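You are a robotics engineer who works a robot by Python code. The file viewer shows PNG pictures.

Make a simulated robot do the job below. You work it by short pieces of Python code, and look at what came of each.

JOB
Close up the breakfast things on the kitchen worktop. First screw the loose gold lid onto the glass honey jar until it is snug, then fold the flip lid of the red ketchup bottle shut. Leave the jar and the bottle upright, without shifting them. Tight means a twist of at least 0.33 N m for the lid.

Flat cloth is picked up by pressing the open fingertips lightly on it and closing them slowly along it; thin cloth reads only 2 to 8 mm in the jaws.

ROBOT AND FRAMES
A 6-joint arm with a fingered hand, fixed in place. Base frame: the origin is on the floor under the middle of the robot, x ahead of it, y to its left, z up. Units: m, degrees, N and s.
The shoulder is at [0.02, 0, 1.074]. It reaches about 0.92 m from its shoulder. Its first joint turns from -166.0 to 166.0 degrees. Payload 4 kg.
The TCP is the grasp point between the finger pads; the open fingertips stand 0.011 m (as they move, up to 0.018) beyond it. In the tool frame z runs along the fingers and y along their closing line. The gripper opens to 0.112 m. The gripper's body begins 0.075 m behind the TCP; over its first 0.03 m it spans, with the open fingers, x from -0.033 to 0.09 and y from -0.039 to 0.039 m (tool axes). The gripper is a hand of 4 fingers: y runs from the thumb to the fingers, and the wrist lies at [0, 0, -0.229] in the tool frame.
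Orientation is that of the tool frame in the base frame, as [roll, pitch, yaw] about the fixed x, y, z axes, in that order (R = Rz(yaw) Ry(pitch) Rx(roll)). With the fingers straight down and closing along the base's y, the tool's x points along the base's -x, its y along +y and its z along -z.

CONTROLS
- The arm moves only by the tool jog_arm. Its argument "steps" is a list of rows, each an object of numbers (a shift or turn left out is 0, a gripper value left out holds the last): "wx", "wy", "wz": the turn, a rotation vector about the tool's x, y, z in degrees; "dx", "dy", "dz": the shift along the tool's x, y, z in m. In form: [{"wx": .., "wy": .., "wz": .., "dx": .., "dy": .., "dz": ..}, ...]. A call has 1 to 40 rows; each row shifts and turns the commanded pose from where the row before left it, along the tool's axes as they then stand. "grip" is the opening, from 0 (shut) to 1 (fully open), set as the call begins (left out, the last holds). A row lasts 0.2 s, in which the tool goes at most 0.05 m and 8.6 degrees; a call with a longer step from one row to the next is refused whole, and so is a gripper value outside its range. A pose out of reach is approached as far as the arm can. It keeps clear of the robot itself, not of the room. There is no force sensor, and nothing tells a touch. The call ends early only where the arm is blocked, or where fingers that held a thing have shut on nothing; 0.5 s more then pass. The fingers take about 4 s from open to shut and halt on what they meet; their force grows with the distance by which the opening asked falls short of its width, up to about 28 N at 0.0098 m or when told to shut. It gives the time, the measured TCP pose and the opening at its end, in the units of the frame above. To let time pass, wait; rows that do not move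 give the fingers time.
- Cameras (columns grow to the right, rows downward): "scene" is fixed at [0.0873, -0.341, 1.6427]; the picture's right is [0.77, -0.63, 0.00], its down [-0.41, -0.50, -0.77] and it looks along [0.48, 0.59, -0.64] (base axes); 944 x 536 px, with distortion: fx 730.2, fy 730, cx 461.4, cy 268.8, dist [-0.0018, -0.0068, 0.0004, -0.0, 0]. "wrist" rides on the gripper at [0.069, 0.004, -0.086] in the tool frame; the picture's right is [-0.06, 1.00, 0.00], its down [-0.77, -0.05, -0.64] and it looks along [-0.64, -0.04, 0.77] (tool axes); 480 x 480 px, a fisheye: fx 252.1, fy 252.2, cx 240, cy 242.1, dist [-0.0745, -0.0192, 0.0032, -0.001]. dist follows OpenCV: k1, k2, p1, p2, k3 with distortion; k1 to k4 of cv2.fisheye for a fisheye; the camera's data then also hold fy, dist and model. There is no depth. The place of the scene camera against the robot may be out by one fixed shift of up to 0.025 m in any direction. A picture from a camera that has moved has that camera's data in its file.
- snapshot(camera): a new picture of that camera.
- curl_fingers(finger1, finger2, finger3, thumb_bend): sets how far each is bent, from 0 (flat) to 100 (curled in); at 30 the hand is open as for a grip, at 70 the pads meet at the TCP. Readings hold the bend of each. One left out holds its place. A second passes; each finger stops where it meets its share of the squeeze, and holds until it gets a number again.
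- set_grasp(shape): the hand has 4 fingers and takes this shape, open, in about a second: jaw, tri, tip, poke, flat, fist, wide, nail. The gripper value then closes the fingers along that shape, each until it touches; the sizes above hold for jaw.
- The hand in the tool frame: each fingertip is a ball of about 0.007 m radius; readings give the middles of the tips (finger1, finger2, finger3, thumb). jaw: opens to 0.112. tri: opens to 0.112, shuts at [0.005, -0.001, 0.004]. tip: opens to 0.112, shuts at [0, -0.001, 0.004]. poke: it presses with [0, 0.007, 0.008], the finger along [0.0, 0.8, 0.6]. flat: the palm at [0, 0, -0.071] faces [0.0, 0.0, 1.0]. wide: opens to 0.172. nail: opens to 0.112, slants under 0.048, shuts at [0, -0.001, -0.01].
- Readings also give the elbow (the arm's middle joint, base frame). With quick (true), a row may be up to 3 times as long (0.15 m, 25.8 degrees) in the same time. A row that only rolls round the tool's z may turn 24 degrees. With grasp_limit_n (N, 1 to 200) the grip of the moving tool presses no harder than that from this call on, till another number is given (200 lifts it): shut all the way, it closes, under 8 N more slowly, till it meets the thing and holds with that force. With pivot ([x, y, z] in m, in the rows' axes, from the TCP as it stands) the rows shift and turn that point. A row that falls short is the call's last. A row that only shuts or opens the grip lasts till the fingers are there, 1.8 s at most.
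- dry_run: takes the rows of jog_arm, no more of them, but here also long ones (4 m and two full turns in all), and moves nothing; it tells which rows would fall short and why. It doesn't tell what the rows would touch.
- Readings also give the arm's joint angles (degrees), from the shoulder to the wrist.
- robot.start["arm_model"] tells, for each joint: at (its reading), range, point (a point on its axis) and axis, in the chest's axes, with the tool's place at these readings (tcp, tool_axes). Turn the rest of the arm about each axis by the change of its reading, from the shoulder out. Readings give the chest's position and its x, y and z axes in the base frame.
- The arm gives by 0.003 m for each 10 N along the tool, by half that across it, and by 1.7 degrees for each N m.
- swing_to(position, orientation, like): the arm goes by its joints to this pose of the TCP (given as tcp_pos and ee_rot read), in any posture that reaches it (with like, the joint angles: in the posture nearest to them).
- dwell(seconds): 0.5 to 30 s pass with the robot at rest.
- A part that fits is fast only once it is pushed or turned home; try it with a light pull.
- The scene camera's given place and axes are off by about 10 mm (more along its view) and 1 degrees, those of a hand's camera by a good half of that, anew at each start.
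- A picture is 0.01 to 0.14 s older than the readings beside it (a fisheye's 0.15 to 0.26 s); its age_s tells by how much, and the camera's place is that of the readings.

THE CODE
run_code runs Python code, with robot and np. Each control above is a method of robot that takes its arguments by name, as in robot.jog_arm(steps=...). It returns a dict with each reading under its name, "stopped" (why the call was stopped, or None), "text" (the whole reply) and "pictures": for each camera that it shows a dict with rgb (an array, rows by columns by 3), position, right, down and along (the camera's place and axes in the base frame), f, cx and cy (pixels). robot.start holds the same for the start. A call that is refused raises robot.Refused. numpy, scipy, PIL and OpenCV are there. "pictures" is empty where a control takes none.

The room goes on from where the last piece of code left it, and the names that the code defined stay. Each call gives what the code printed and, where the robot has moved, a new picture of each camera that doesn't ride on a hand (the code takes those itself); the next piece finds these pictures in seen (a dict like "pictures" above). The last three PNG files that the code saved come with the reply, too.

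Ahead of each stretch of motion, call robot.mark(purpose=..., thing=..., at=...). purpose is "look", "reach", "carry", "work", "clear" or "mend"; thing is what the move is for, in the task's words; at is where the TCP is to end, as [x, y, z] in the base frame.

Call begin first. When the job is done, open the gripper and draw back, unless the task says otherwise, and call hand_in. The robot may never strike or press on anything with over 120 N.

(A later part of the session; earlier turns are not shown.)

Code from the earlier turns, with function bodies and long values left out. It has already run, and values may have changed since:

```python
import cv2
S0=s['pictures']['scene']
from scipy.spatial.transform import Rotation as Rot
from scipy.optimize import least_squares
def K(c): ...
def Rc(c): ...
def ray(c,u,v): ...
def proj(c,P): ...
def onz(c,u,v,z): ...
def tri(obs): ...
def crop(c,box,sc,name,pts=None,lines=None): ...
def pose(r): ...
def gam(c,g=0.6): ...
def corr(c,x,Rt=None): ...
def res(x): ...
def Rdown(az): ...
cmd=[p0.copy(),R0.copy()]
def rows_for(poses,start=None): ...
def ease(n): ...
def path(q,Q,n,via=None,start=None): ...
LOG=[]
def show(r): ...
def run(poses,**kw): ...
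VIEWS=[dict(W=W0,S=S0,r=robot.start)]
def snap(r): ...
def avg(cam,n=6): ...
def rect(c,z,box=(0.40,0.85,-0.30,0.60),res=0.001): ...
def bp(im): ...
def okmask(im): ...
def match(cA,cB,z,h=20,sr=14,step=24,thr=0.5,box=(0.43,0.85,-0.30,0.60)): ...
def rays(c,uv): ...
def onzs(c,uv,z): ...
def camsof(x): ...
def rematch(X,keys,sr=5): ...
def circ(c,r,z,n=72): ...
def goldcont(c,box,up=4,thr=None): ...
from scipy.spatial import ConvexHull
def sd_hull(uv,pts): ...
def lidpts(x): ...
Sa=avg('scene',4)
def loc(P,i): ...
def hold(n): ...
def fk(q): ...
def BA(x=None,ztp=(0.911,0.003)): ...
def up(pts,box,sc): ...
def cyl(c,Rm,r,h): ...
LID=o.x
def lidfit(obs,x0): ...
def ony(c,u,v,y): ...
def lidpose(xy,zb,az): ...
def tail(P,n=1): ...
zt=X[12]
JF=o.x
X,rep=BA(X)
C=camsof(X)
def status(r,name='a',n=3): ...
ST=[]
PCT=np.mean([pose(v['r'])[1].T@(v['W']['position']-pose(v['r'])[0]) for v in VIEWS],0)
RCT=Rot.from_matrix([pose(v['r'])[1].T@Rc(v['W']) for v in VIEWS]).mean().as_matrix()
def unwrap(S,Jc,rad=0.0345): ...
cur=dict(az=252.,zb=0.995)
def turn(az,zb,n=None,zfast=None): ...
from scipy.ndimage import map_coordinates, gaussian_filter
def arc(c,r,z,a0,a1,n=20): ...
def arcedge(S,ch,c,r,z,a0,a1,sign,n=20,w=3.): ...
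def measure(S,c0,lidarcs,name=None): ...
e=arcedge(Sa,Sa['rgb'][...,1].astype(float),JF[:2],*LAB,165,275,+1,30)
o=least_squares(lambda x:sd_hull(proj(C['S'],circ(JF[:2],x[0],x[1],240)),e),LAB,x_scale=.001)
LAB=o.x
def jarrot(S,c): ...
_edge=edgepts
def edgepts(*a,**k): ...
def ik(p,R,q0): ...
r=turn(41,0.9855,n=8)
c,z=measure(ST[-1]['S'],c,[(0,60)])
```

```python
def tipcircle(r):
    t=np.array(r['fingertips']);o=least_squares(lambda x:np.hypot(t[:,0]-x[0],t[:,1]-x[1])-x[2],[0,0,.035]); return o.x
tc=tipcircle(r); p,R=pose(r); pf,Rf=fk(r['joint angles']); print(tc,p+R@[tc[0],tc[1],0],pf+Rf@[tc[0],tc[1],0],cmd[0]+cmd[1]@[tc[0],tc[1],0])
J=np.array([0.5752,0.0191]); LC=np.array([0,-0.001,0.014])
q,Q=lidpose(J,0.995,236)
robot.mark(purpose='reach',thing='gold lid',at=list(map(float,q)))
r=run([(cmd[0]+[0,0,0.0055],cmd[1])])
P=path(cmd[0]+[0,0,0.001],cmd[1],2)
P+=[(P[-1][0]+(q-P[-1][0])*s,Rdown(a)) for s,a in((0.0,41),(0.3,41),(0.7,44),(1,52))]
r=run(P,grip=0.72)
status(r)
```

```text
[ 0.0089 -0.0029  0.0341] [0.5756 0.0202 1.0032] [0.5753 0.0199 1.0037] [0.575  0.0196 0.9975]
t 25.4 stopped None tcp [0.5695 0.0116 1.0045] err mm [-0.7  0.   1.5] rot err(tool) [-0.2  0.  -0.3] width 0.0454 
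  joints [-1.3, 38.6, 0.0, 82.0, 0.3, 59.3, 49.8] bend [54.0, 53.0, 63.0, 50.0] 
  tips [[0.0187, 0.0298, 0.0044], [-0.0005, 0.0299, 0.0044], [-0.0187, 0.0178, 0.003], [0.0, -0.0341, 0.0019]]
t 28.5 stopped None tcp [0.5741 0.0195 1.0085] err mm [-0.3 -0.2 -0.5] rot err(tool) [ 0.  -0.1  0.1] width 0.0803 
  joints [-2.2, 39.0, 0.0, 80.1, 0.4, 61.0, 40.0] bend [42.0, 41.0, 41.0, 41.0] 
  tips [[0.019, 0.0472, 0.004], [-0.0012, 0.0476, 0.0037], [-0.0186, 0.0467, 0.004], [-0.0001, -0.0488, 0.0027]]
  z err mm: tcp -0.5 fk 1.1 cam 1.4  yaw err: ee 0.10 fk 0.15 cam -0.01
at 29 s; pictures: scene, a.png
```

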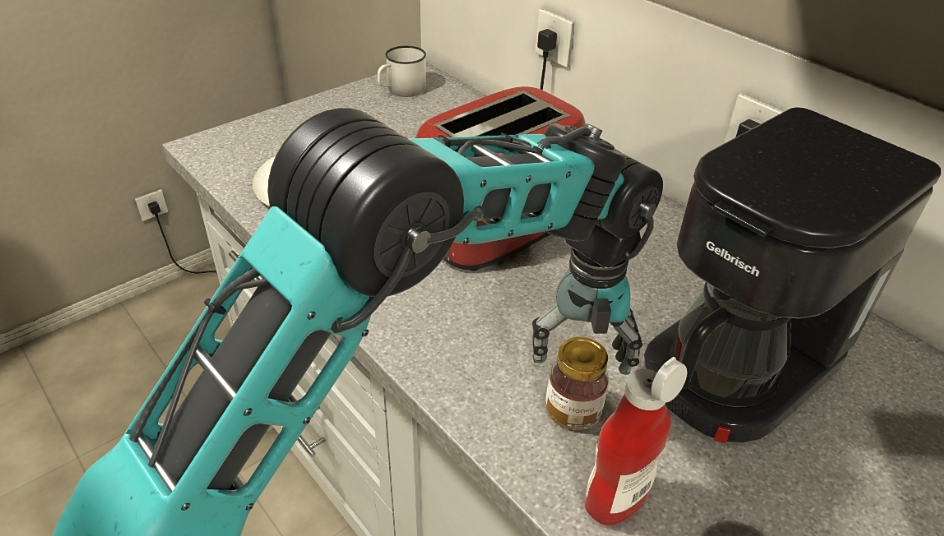

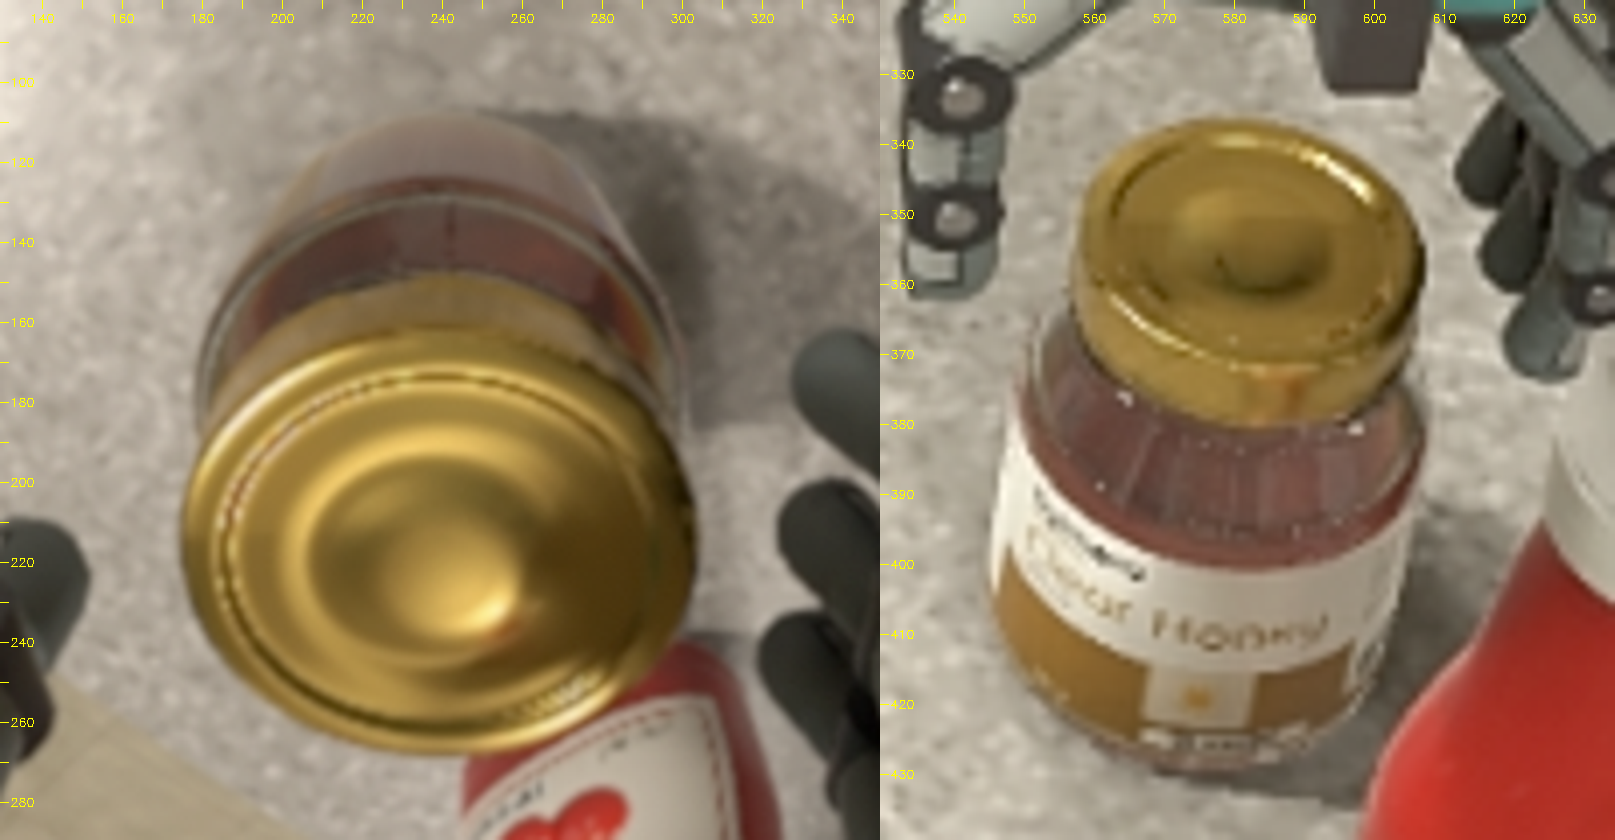

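```python
def toolcam(W):
    c=dict(W); c['position']=PCT; c['right'],c['down'],c['along']=RCT.T; return corr(c,X[6:12])
def lid_in_tool(W,x0,name=None):
    c=toolcam(W); f=W['rgb'].astype(float); ch=gaussian_filter(f[...,2]/(f[...,1]+8),.7); x=np.array(x0,float); F=np.diag([1,-1,-1.])
    for w in(7,4,3):
        uv=proj(c,cyl(x,F,LID[2],LID[3])); h=uv[ConvexHull(uv).vertices]; n=h-h.mean(0); n/=np.linalg.norm(n,axis=1)[:,None]
        e=edgepts(ch,h,n,+1,w)
        o=least_squares(lambda x:sd_hull(proj(c,cyl(x,F,LID[2],LID[3])),e),x,x_scale=.001,loss='cauchy',f_scale=.7); x=o.x
    if name: crop(W,(150,120,330,290),5,name,lines=[e])
    return x,np.median(np.abs(o.fun)).round(2)
for s_ in [dict(W=VIEWS[5]['W'],r=VIEWS[5]['r'])]+ST[:-1]:
    print(lid_in_tool(s_['W'],[.005,-.001,.011]),tipcircle(s_['r']))
a=lid_in_tool(ST[-1]['W'],[0,0,.014]); print('now',a,cmd[0]+cmd[1]@a[0])
c,z=measure(ST[-1]['S'],c,[(-30,30),(40,110)]); jarrot(ST[-1]['S'],c)
r=run(tail([(cmd[0].copy(),Rdown(a)) for a in (66,88,111,134,157,180,203,224,236)]))
status(r); a=lid_in_tool(ST[-1]['W'],[0,0,.014],'b.png'); print('now',a,cmd[0]+cmd[1]@a[0])
```

```text
(array([ 0.0039, -0.0005,  0.0112]), np.float64(0.55)) [ 0.0061 -0.002   0.0339]
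(array([ 0.0044, -0.0004,  0.0106]), np.float64(0.5)) [ 0.0061 -0.002   0.0339]
(array([ 0.0055, -0.0004,  0.0094]), np.float64(0.75)) [ 0.0061 -0.002   0.0339]
(array([ 0.0056, -0.0009,  0.0087]), np.float64(0.59)) [ 0.0065 -0.0022  0.0338]
(array([ 0.0072, -0.0006,  0.0065]), np.float64(0.45)) [ 0.008  -0.0027  0.034 ]
(array([ 0.0069, -0.001 ,  0.0064]), np.float64(0.42)) [ 0.008  -0.0027  0.034 ]
(array([ 0.0015, -0.001 ,  0.0113]), np.float64(0.67)) [ 0.0089 -0.0029  0.0341]
now (array([-0.0008,  0.0031,  0.0118]), np.float64(0.87)) [0.5763 0.0172 0.9972]
  jar xy [0.575  0.0201] lid bottom z [0.9954] 0.14 0.38
  jar turned (ccw +) -29.5 deg, label dz -0.5 mm, score 0.86
t 30.7 stopped None tcp [0.5741 0.0199 1.0087] err mm [-0.3  0.2 -0.3] rot err(tool) [ 0.2 -0.2 -0.2] width 0.0803 
  joints [-2.1, 39.0, 0.0, 80.6, 0.0, 60.3, -144.1] bend [42.0, 41.0, 41.0, 41.0] 
  tips [[0.019, 0.0472, 0.004], [-0.0012, 0.0476, 0.0037], [-0.0186, 0.0467, 0.004], [-0.0001, -0.0488, 0.0027]]
  z err mm: tcp -0.3 fk -1.4 cam -1.1  yaw err: ee -0.20 fk -0.20 cam -0.29
now (array([-0.0023, -0.0006,  0.013 ]), np.float64(0.32)) [0.5762 0.0212 0.996 ]
at 31 s; pictures: scene, a.png, b.png
```

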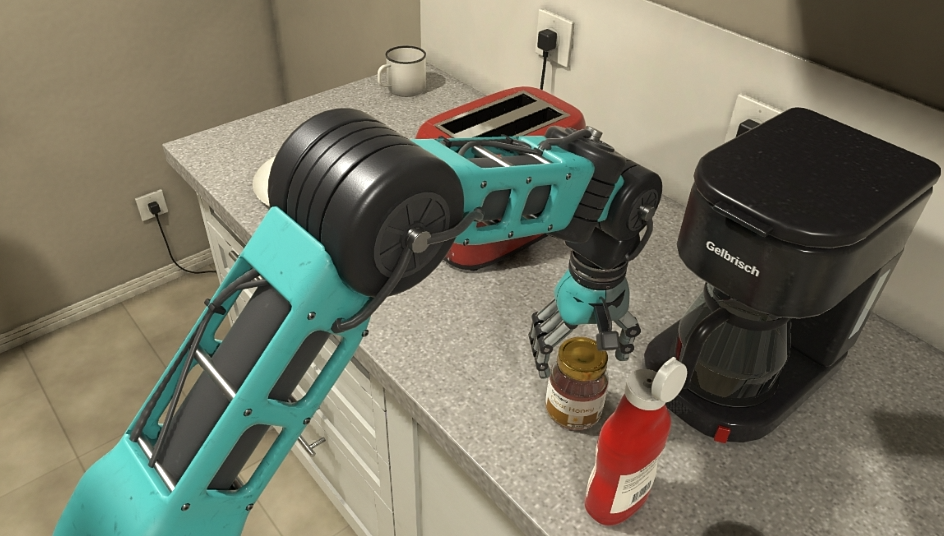

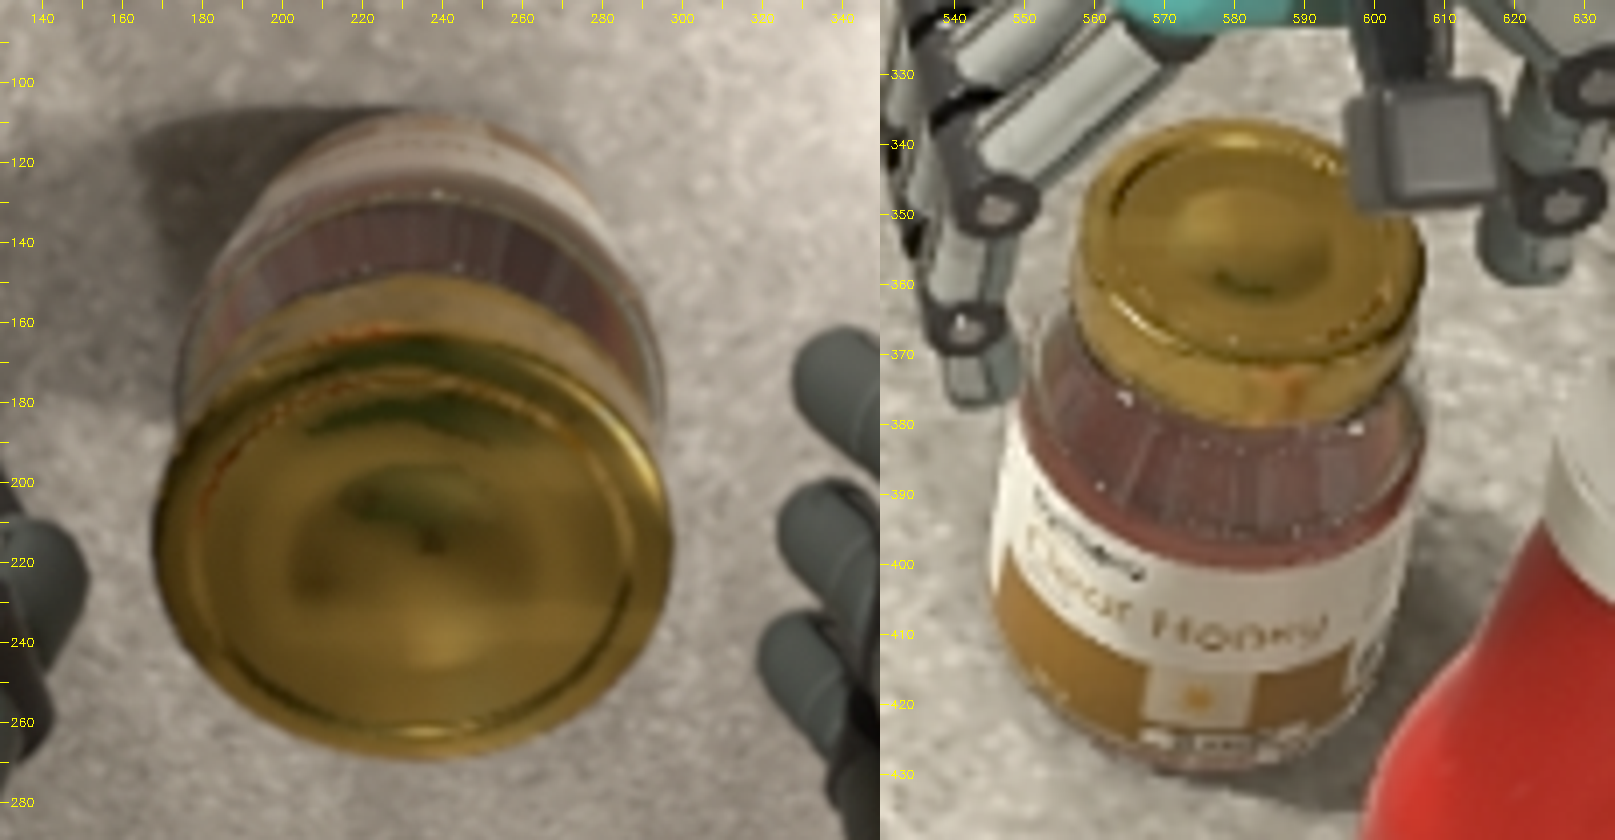

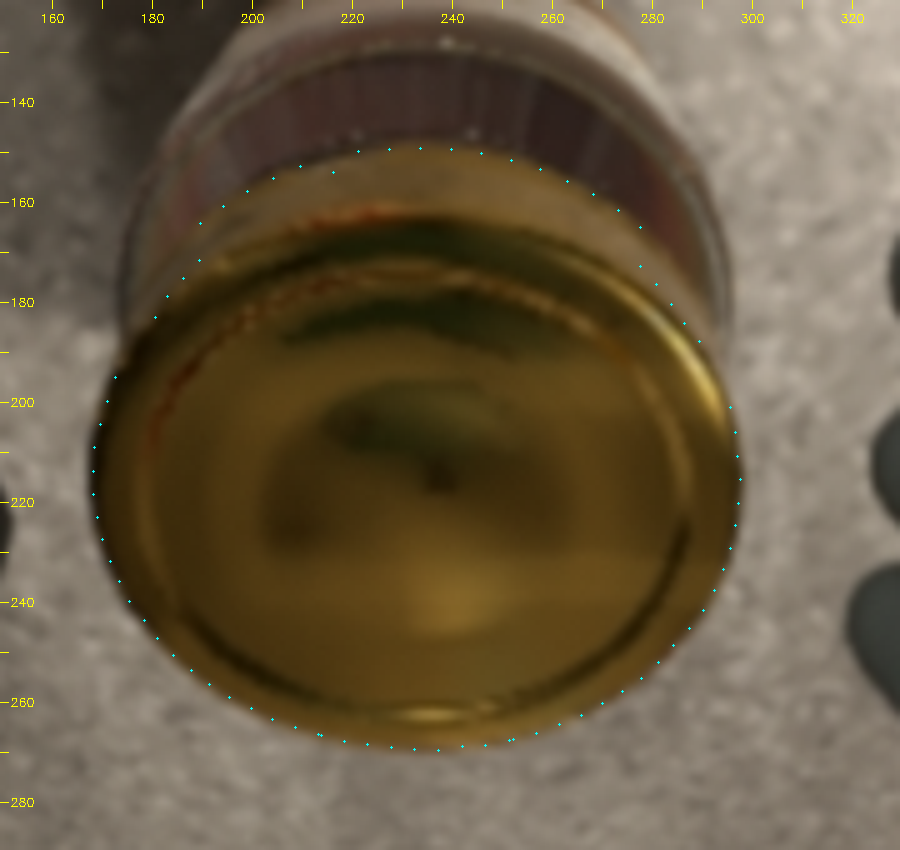

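```python
r=run([(cmd[0]+cmd[1]@[-0.0005,-0.0005,0],cmd[1])],grip=0.0)
status(r); tc=tipcircle(r); print(tc,lid_in_tool(ST[-1]['W'],[0,0,.013]))
c,z=measure(ST[-1]['S'],c,[(30,90)]); jarrot(ST[-1]['S'],c)
```

```text
t 33.0 stopped None tcp [0.5745 0.0195 1.0074] err mm [-0.6 -0.3 -1.6] rot err(tool) [ 0.  -0.1  0.1] width 0.0477 
  joints [-2.0, 39.1, 0.0, 80.2, -0.1, 60.5, -143.9] bend [55.0, 51.0, 55.0, 52.0] 
  tips [[0.0192, 0.0282, 0.0037], [-0.0003, 0.0328, 0.0037], [-0.0186, 0.0275, 0.0036], [0.0007, -0.0335, 0.0029]]
  z err mm: tcp -1.6 fk -0.4 cam -1.2  yaw err: ee 0.10 fk 0.02 cam 0.06
[ 0.0008 -0.0001  0.0335] (array([0.0003, 0.001 , 0.0109]), np.float64(0.65))
  jar xy [0.5748 0.0205] lid bottom z [0.9957] 0.15 0.62
  jar turned (ccw +) -29.0 deg, label dz -0.5 mm, score 0.87
at 33 s; pictures: scene, a.png
```

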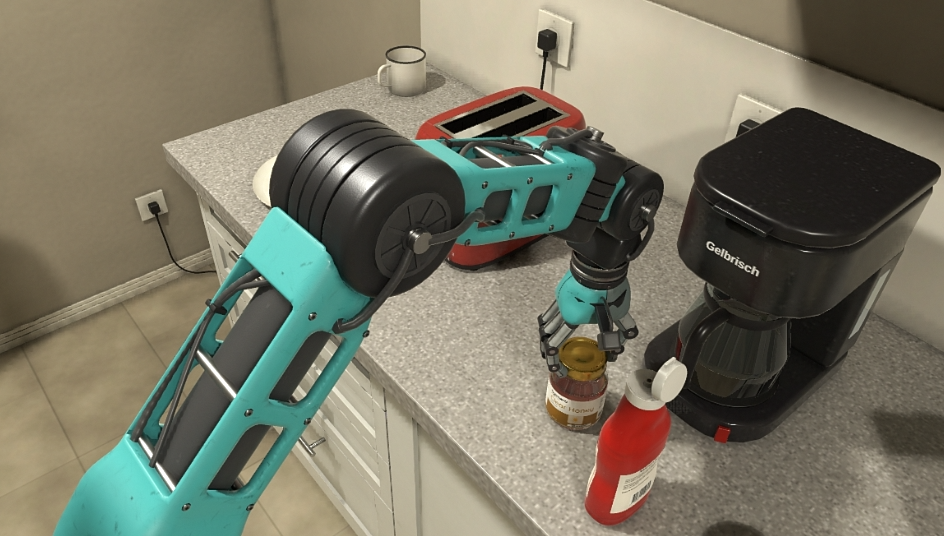

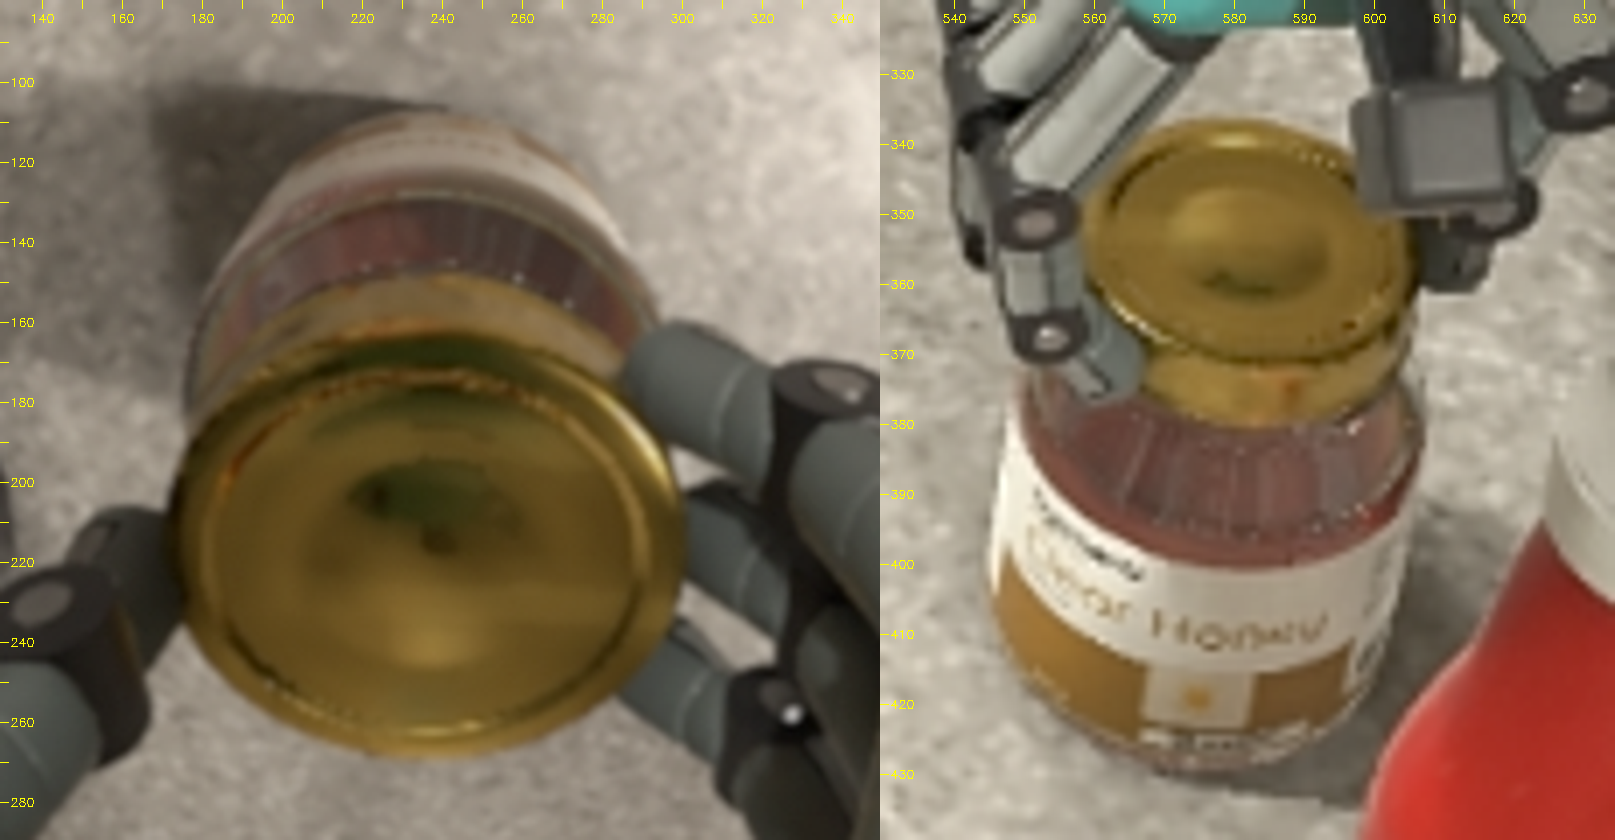

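```python
LC=np.array([0.0008,-0.0001,0.012]); J=(cmd[0]+cmd[1]@LC)[:2]; cur.update(az=236,zb=cmd[0][2]-0.012); print(J,cur)
robot.mark(purpose='work',thing='gold lid',at=[float(J[0]),float(J[1]),1.004])
def jarrot(S,c):
    g=lambda u:np.log(u.astype(np.float32)+10)
    m=cv2.matchTemplate(g(unwrap(S,c,LAB[0])),g(UREF)[8:-8,140:250],cv2.TM_CCOEFF_NORMED); k,l=np.unravel_index(m.argmax(),m.shape)
    print('  jar turned (ccw +) %.1f deg, score %.2f'%((l-140)*.5-29,m[k,l])); return (l-140)*.5-29
UREF=unwrap(ST[-1]['S'],c,LAB[0])
def report(r):
    global c
    status(r); print('  tips circle',tipcircle(r),'lid in tool',lid_in_tool(ST[-1]['W'],np.r_[tipcircle(r)[:2]+[-.001,.0015],.010]))
    c,z=measure(ST[-1]['S'],c,[(-20,40),(40,100)]); return jarrot(ST[-1]['S'],c)
P=[lidpose(J,0.993,236),lidpose(J,0.9905,234)]+[lidpose(J,0.9905-0.0001*i,234-8.3*i) for i in range(1,9)]
r=run(P); cur.update(az=234-8.3*8,zb=0.9897); report(r)
```

```text
[0.5747 0.0191] {'az': 236, 'zb': np.float64(0.9969999999999999)}
t 35.4 stopped None tcp [0.575  0.0194 1.0059] err mm [-0.5  0.4  4.2] rot err(tool) [-0.1 -0.2 -0.6] width 0.0477 
  joints [-1.9, 39.2, 0.0, 80.4, -0.2, 60.1, -76.1] bend [55.0, 52.0, 56.0, 51.0] 
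  tips [[0.0189, 0.0269, 0.0049], [-0.0003, 0.0328, 0.0037], [-0.0186, 0.0275, 0.0036], [-0.0004, -0.0342, 0.0032]]
  z err mm: tcp 4.2 fk 5.0 cam 4.5  yaw err: ee -0.60 fk -0.57 cam -0.61
  tips circle [-0.0003 -0.0007  0.0335] lid in tool (array([0.0003, 0.001 , 0.0099]), np.float64(0.53))
  jar xy [0.5748 0.0205] lid bottom z [0.9946] 0.15 0.97
  jar turned (ccw +) -34.0 deg, score 0.98
at 35 s; pictures: scene, a.png
```

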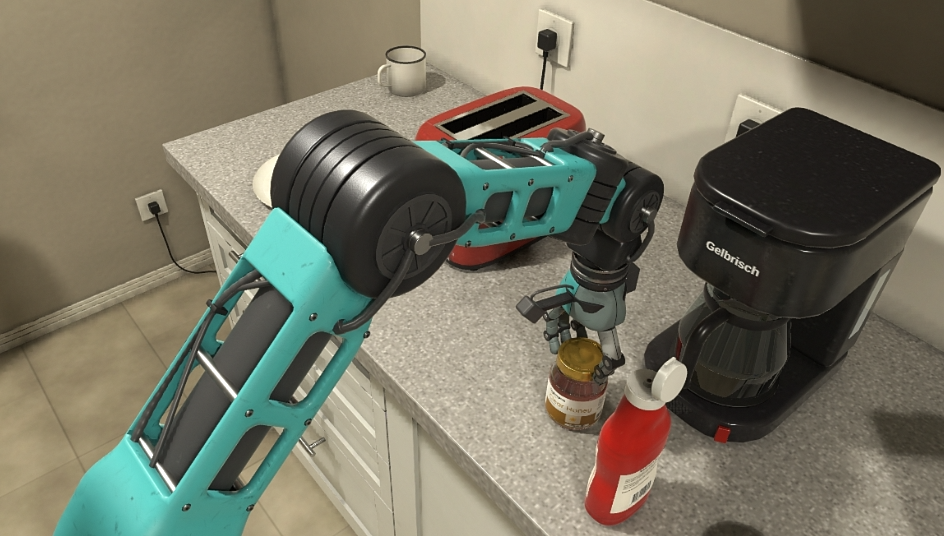

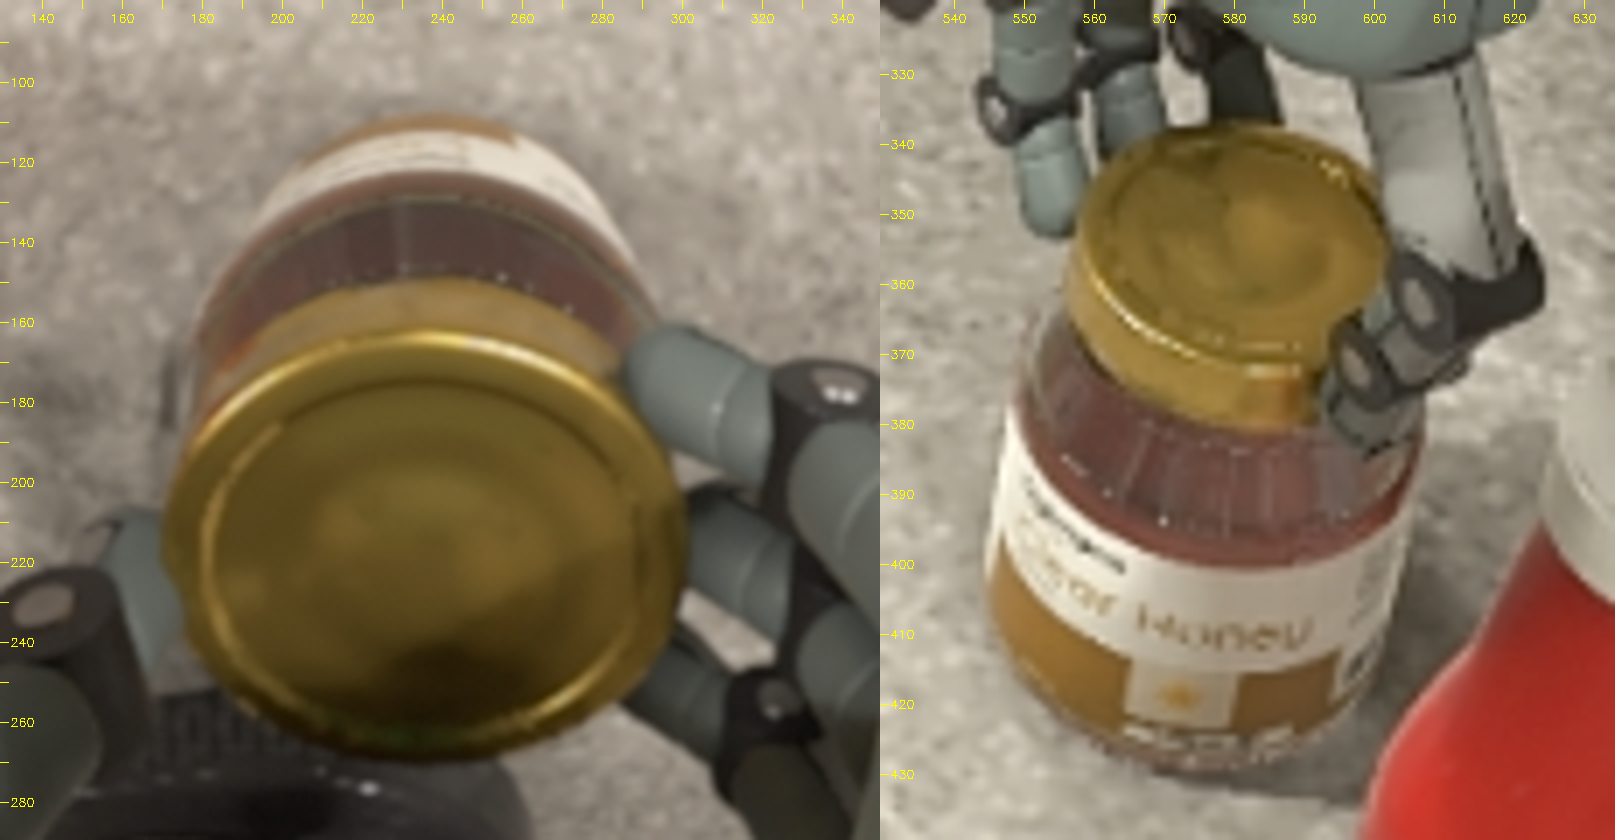

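```python
def yawerr(r): return np.degrees(Rot.from_matrix(cmd[1].T@pose(r)[1]).as_rotvec())[2]
jr=-34.0
for k in range(3):
    r=turn(cur['az']-25,cur['zb']-(0.0012 if k==0 else 0.0003),n=3,zfast=1 if k==0 else None); j2=report(r)
    stop=(jr-j2>8) or yawerr(r)<-0.95; jr=j2
    if stop: break
print(cur)
```

```text
t 36.3 stopped None tcp [0.5753 0.019  1.0059] err mm [-0.1  0.3  5.4] rot err(tool) [-0.3 -0.4 -0.2] width 0.0478 
  joints [-2.0, 39.1, 0.0, 80.7, 0.0, 59.7, -50.9] bend [55.0, 52.0, 56.0, 51.0] 
  tips [[0.0189, 0.0269, 0.0049], [-0.0003, 0.0328, 0.0037], [-0.0186, 0.0275, 0.0036], [-0.0004, -0.0342, 0.0032]]
  z err mm: tcp 5.4 fk 5.7 cam 4.8  yaw err: ee -0.20 fk -0.30 cam -0.24
  tips circle [-0.0003 -0.0007  0.0335] lid in tool (array([0.0005, 0.0011, 0.0095]), np.float64(0.52))
  jar xy [0.5748 0.0206] lid bottom z [0.9949] 0.14 1.07
  jar turned (ccw +) -59.5 deg, score 0.92
{'az': 142.6, 'zb': 0.9885}
at 36 s; pictures: scene, a.png
```

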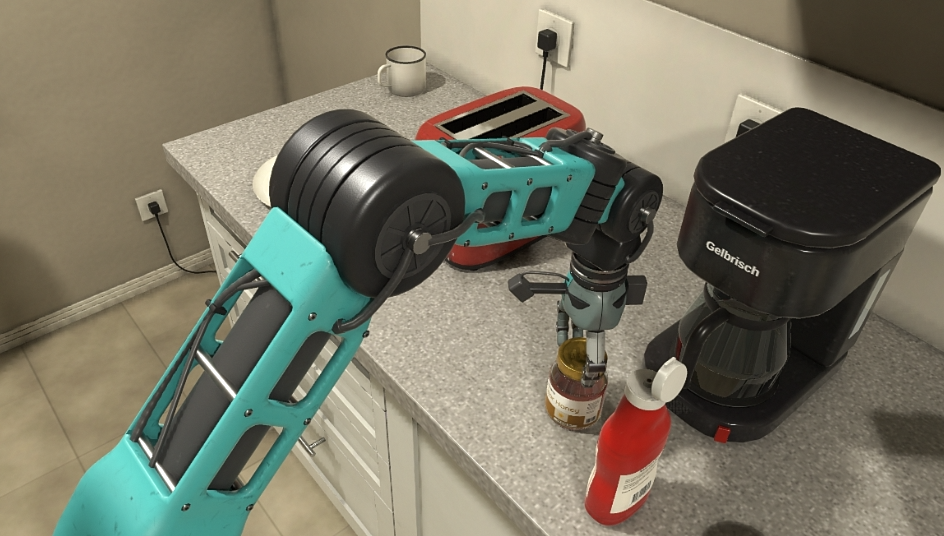

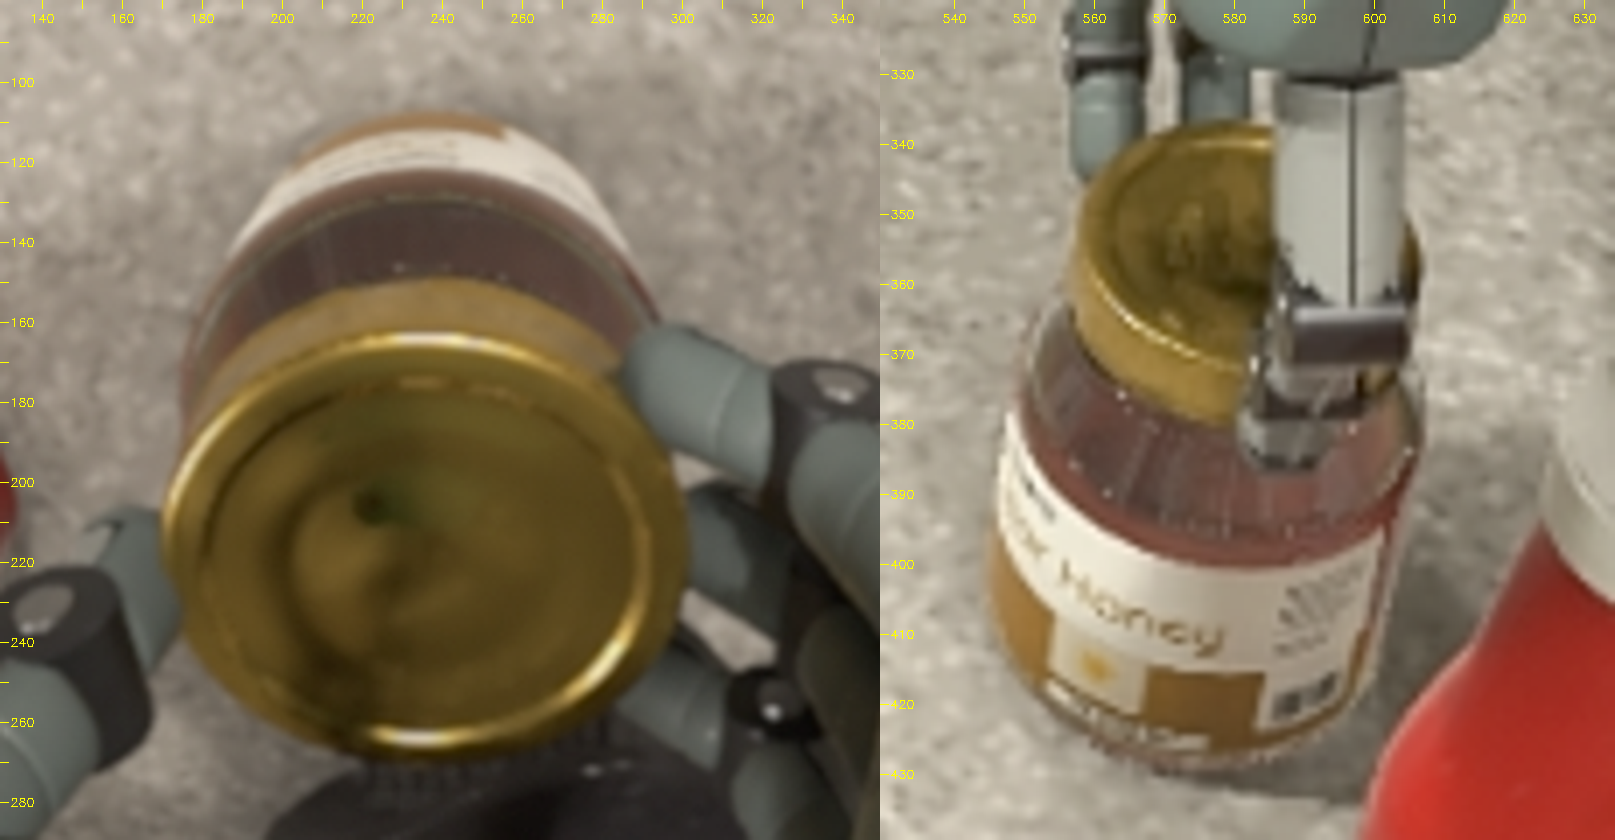

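```python
def vispose(W,S):
    cs_=dict(C['S']); cs_['rgb']=S0['rgb']; c0=corr(W,X[6:12]); x=np.zeros(6)
    for sr in(8,3):
        m=match(cs_,corr(c0,x),zt,h=12,sr=sr,step=12,thr=.6,box=(0.425,0.80,-0.20,0.30))
        Pw=np.array([[*k[4],zt] for k in m]); uv=np.array([k[1] for k in m])
        o=least_squares(lambda x:(proj(corr(c0,x),Pw)-uv).ravel(),x,loss='cauchy',f_scale=.3,x_scale=.001); x=o.x
    c1=corr(c0,x); tc_=toolcam(W); R=Rc(c1)@Rc(tc_).T; p=c1['position']-R@tc_['position']
    return p,R,len(m),np.median(np.abs(o.fun))
def visrep(s_):
    p,R,n,e=vispose(s_['W'],s_['S']); cp,cR=s_['cmd']; pr,Rr=pose(s_['r'])
    print(s_['r']['t'],'j7',s_['r']['joint angles'][6],'n',n,round(e,2),'vis pos',((p-cp)*1e3).round(1),'vis rot',np.degrees(Rot.from_matrix(cR.T@R).as_rotvec()).round(2),'read',np.degrees(Rot.from_matrix(cR.T@Rr).as_rotvec()).round(2),'age',s_['W']['age_s'])
for s_ in ST:
    try: visrep(s_)
    except Exception as ex: print('fail',ex)
```

```text
16.4 j7 -159.4 n 249 0.07 vis pos [ 0.1 -0.3  1.5] vis rot [-0.22 -0.07  0.12] read [-0.3 -0.1  0.3] age 0.25
19.5 j7 -60.7 n 297 0.04 vis pos [-2.2  1.1  3.1] vis rot [-0.14 -0.11 -1.69] read [-0.2 -0.3 -0.2] age 0.242
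20.8 j7 -50.8 n 303 0.05 vis pos [-2.   1.7  6.9] vis rot [-0.23 -0.22 -1.39] read [-0.5 -0.4 -0.4] age 0.229
22.1 j7 -35.7 n 291 0.07 vis pos [-1.4  1.6  7.2] vis rot [-0.09 -0.32 -3.63] read [-0.  -0.1  0. ] age 0.249
23.0 j7 -16.2 n 260 0.07 vis pos [-1.4  2.3  5.1] vis rot [-0.14 -0.04 -1.98] read [-0.1  0.  -0.3] age 0.252
25.0 j7 49.8 n 147 0.09 vis pos [0.7 3.9 5.6] vis rot [-0.36  0.58 -6.03] read [-0.3  0.2 -0.4] age 0.257
28.5 j7 40.0 n 161 0.1 vis pos [-0.8  3.3 -0.7] vis rot [ 0.06 -0.    2.05] read [ 0.  -0.1  0.1] age 0.25
30.7 j7 -144.1 n 21 0.11 vis pos [-2.9  4.6 -1.7] vis rot [2.29 1.1  4.97] read [ 0.2 -0.2 -0.2] age 0.256
33.0 j7 -143.9 n 312 0.11 vis pos [-0.1 -0.6 -1.8] vis rot [ 0.05 -0.11 -0.1 ] read [ 0.  -0.1  0.1] age 0.229
35.4 j7 -76.1 n 171 0.05 vis pos [-2.6  1.   4.1] vis rot [ 0.17 -0.12 -6.01] read [-0.1 -0.2 -0.6] age 0.252
36.3 j7 -50.9 n 315 0.04 vis pos [-2.2  1.8  4.8] vis rot [ 0.15 -0.23 -3.65] read [-0.3 -0.4 -0.2] age 0.238
at 36 s; pictures: none, as the robot has not moved
```

```python
r=robot.dwell(seconds=0.5); show(r); report(r); visrep(ST[-1])
```

```text
t 36.8 stopped None tcp [0.5752 0.019  1.0059] err mm [-0.2  0.3  5.4] rot err(tool) [-0.3 -0.4 -0.2] width 0.0478 
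  joints [-2.0, 39.1, 0.0, 80.7, 0.1, 59.7, -50.9] bend [55.0, 52.0, 56.0, 51.0] 
  tips [[0.0189, 0.0269, 0.0049], [-0.0003, 0.0328, 0.0037], [-0.0186, 0.0275, 0.0036], [-0.0004, -0.0342, 0.0032]]
  z err mm: tcp 5.4 fk 5.7 cam 4.8  yaw err: ee -0.20 fk -0.21 cam -0.23
  tips circle [-0.0003 -0.0007  0.0335] lid in tool (array([0.0005, 0.001 , 0.0095]), np.float64(0.42))
  jar xy [0.5748 0.0208] lid bottom z [0.9949] 0.22 1.1
  jar turned (ccw +) -60.0 deg, score 0.92
36.8 j7 -50.9 n 318 0.04 vis pos [-1.9  2.2  4.8] vis rot [-0.15 -0.36 -0.25] read [-0.3 -0.4 -0.2] age 0.25
at 37 s; pictures: scene, a.png
```

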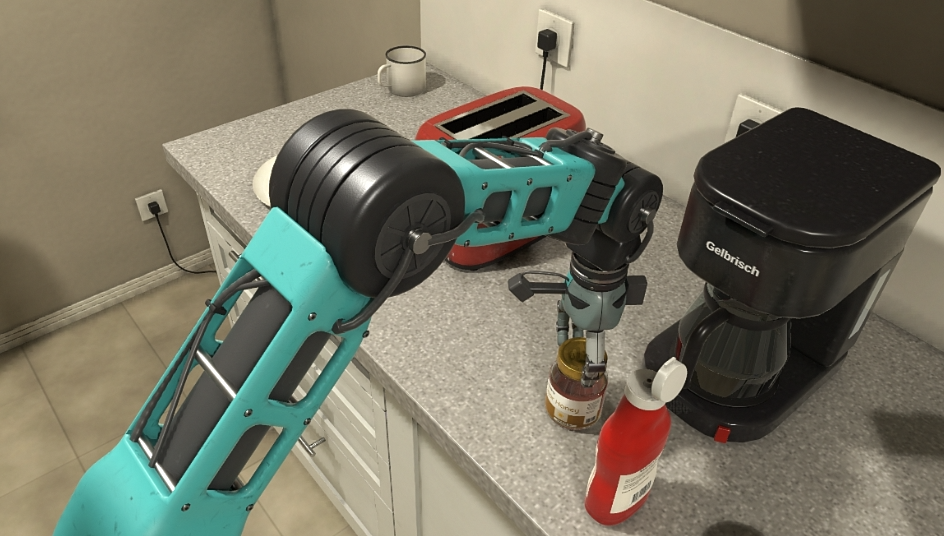

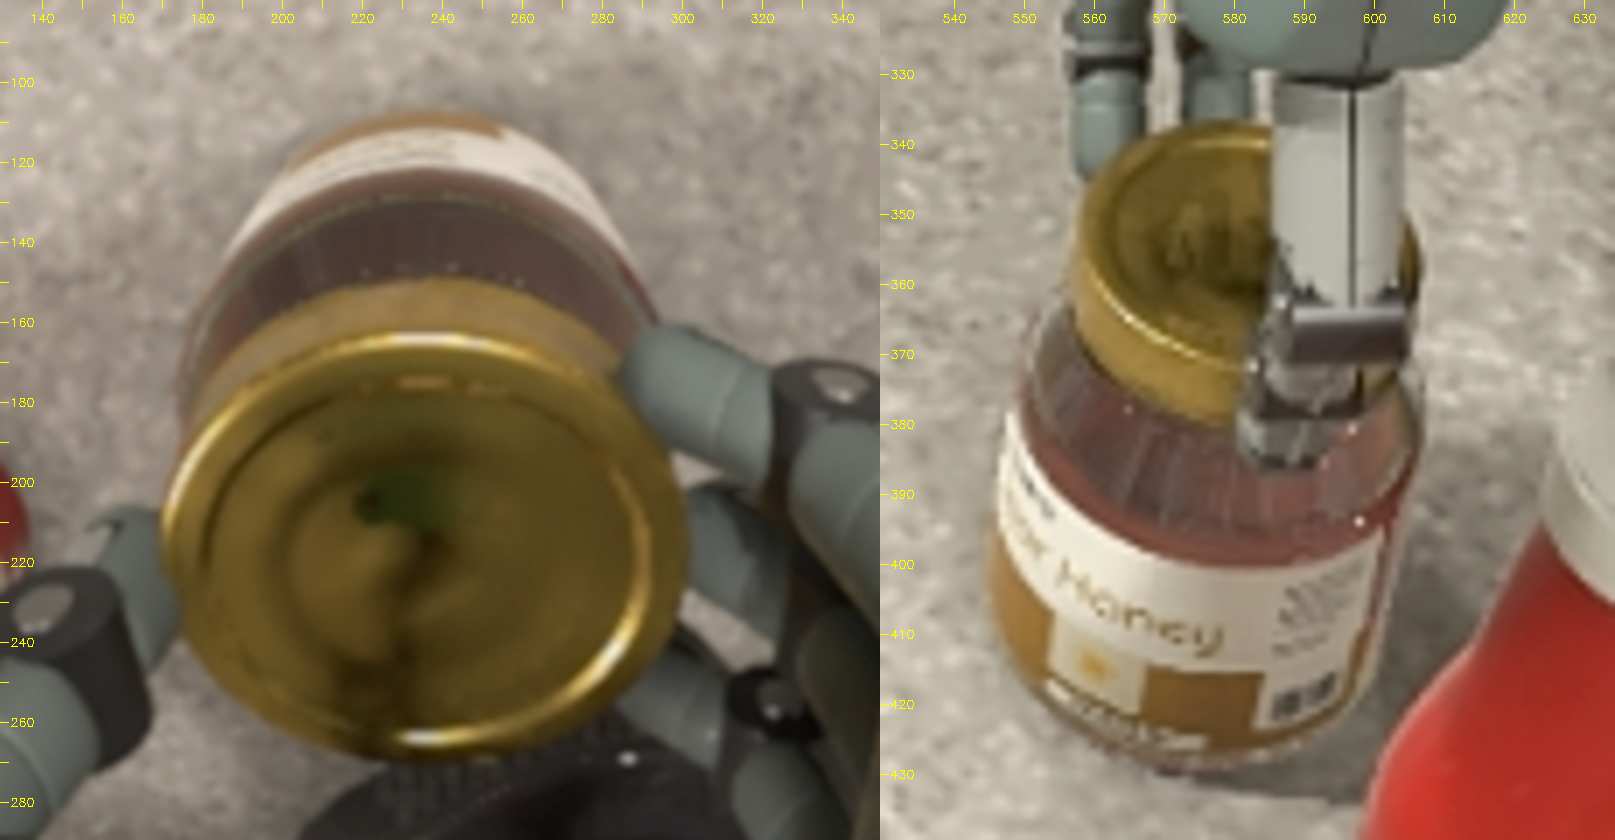

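```python
J0=J.copy(); J=J0+[0,-0.0035]
robot.mark(purpose='mend',thing='honey jar',at=[float(J[0]),float(J[1]),1.0078])
P=[lidpose(J0,0.9925,142.6),lidpose(J0,0.9958,142.6),lidpose(J0,0.996,145)]+[lidpose(J0+(J-J0)*i/9,0.996,145+8*i) for i in range(1,10)]
r=run(tail(P)); cur.update(az=217,zb=0.996); c=c+[0,-0.003]; jr=report(r)
```

```text
t 39.6 stopped None tcp [0.5751 0.0162 1.0073] err mm [-0.2  0.1 -0.7] rot err(tool) [-0.2 -0.1  0.1] width 0.0477 
  joints [-1.5, 39.2, 0.0, 80.3, -0.5, 60.5, -125.0] bend [55.0, 52.0, 56.0, 51.0] 
  tips [[0.0189, 0.0269, 0.0049], [-0.0003, 0.0328, 0.0037], [-0.0186, 0.0275, 0.0036], [-0.0004, -0.0342, 0.0032]]
  z err mm: tcp -0.7 fk -0.8 cam -1.3  yaw err: ee 0.10 fk 0.07 cam -0.07
  tips circle [-0.0003 -0.0007  0.0335] lid in tool (array([0.0003, 0.0014, 0.0104]), np.float64(0.35))
  jar xy [0.5742 0.0167] lid bottom z [0.9949] 0.12 0.94
  jar turned (ccw +) -49.5 deg, score 0.80
at 40 s; pictures: scene, a.png
```

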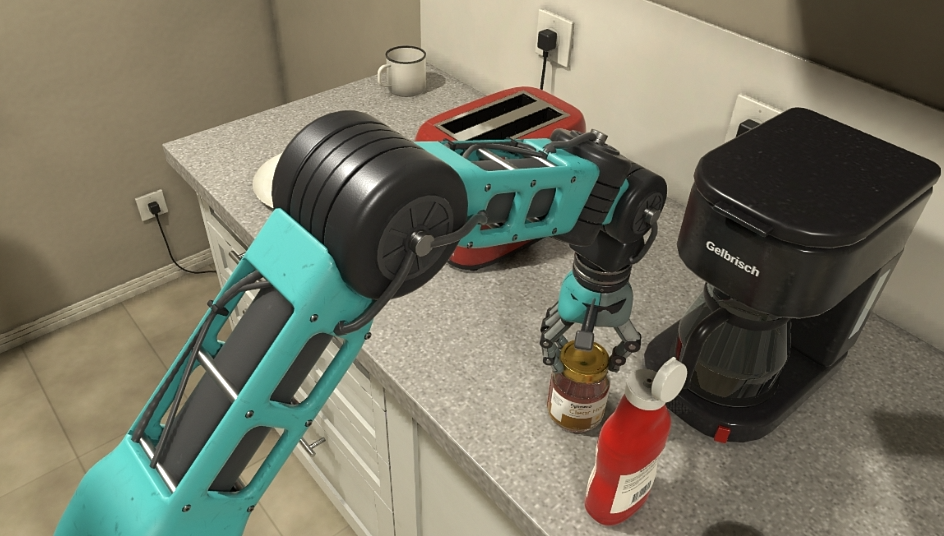

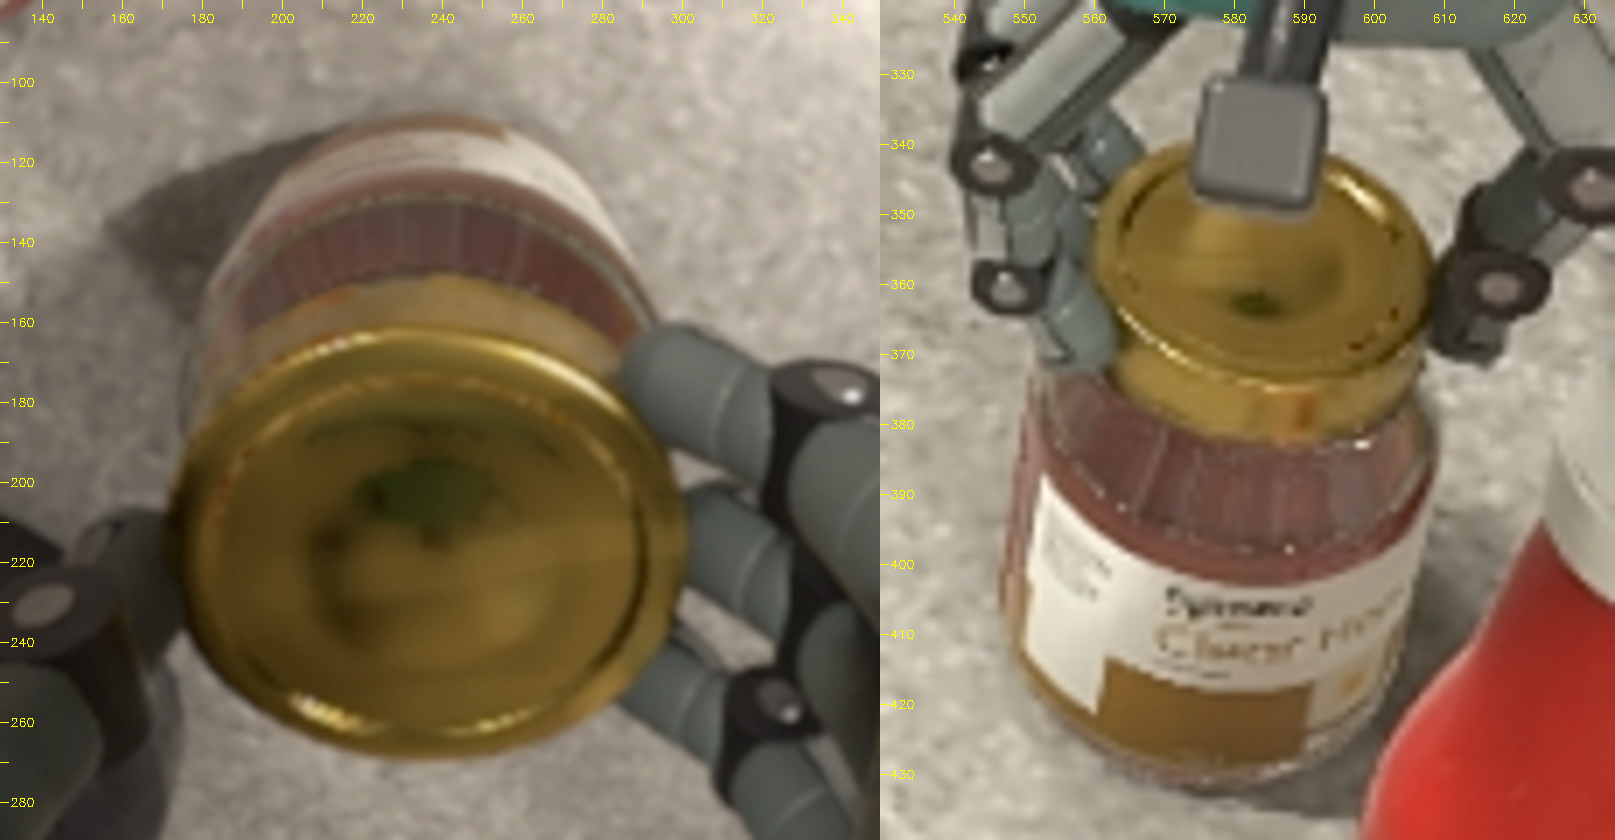

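```python
def jarrot(S,c):
    g=lambda u:np.log(u.astype(np.float32)+10); best=None
    for ref,a0,(i0,i1) in((unwrap(Sa,JF[:2],LAB[0]),0,(70,215)),(UREF,-29,(100,250))):
        m=cv2.matchTemplate(g(unwrap(S,c,LAB[0])),g(ref)[8:-8,i0:i1],cv2.TM_CCOEFF_NORMED); k,l=np.unravel_index(m.argmax(),m.shape)
        if best is None or m[k,l]>best[1]: best=((l-i0)*.5+a0,m[k,l])
    print('  jar turned (ccw +) %.1f deg, score %.2f'%best); return best[0]
jarrot(ST[-1]['S'],c)
tc=tipcircle(r); J=(cmd[0]+cmd[1]@[tc[0],tc[1],0])[:2]; print(J)
robot.mark(purpose='reach',thing='gold lid',at=[float(J[0]),float(J[1]),1.021])
r=run(hold(1)+path([J[0],J[1],1.027],cmd[1],3),grip=0.57)
r=robot.curl_fingers(finger1=65,finger2=58.5,finger3=65,thumb_bend=59); show(r)
report(r)
```

```text
jar turned (ccw +) 15.0 deg, score 0.96
[0.5759 0.0158]
t 41.9 stopped None tcp [0.5753 0.0149 1.026 ] err mm [-0.6 -0.9 -1. ] rot err(tool) [ 0.  -0.2  0.2] width 0.0645 
  joints [-1.5, 38.2, 0.0, 78.4, -0.4, 63.4, -125.0] bend [47.0, 47.0, 47.0, 47.0] 
  tips [[0.0185, 0.0377, 0.0048], [-0.0001, 0.039, 0.0045], [-0.0191, 0.0393, 0.0043], [-0.0012, -0.0395, 0.003]]
t 42.8 stopped None tcp [0.5772 0.0169 1.026 ] err mm [ 1.3  1.1 -1. ] rot err(tool) [ 0.  -0.2  0.2] width 0.0285 
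  joints [-1.6, 38.3, 0.0, 78.2, -0.4, 63.5, -124.9] bend [64.0, 58.0, 64.0, 59.0] 
  tips [[0.0188, 0.0149, 0.0055], [0.0, 0.0237, 0.0042], [-0.0192, 0.015, 0.0052], [-0.0002, -0.0244, 0.0039]]
  z err mm: tcp -1.0 fk -0.7 cam -1.0  yaw err: ee 0.20 fk 0.15 cam 0.11
  tips circle [-0.0002 -0.0003  0.0242] lid in tool (array([0.0033, 0.0035, 0.0081]), np.float64(1.66))
  jar xy [0.5743 0.0168] lid bottom z [0.9946] 0.14 0.64
  jar turned (ccw +) 15.5 deg, score 0.96
at 43 s; pictures: scene, a.png
```

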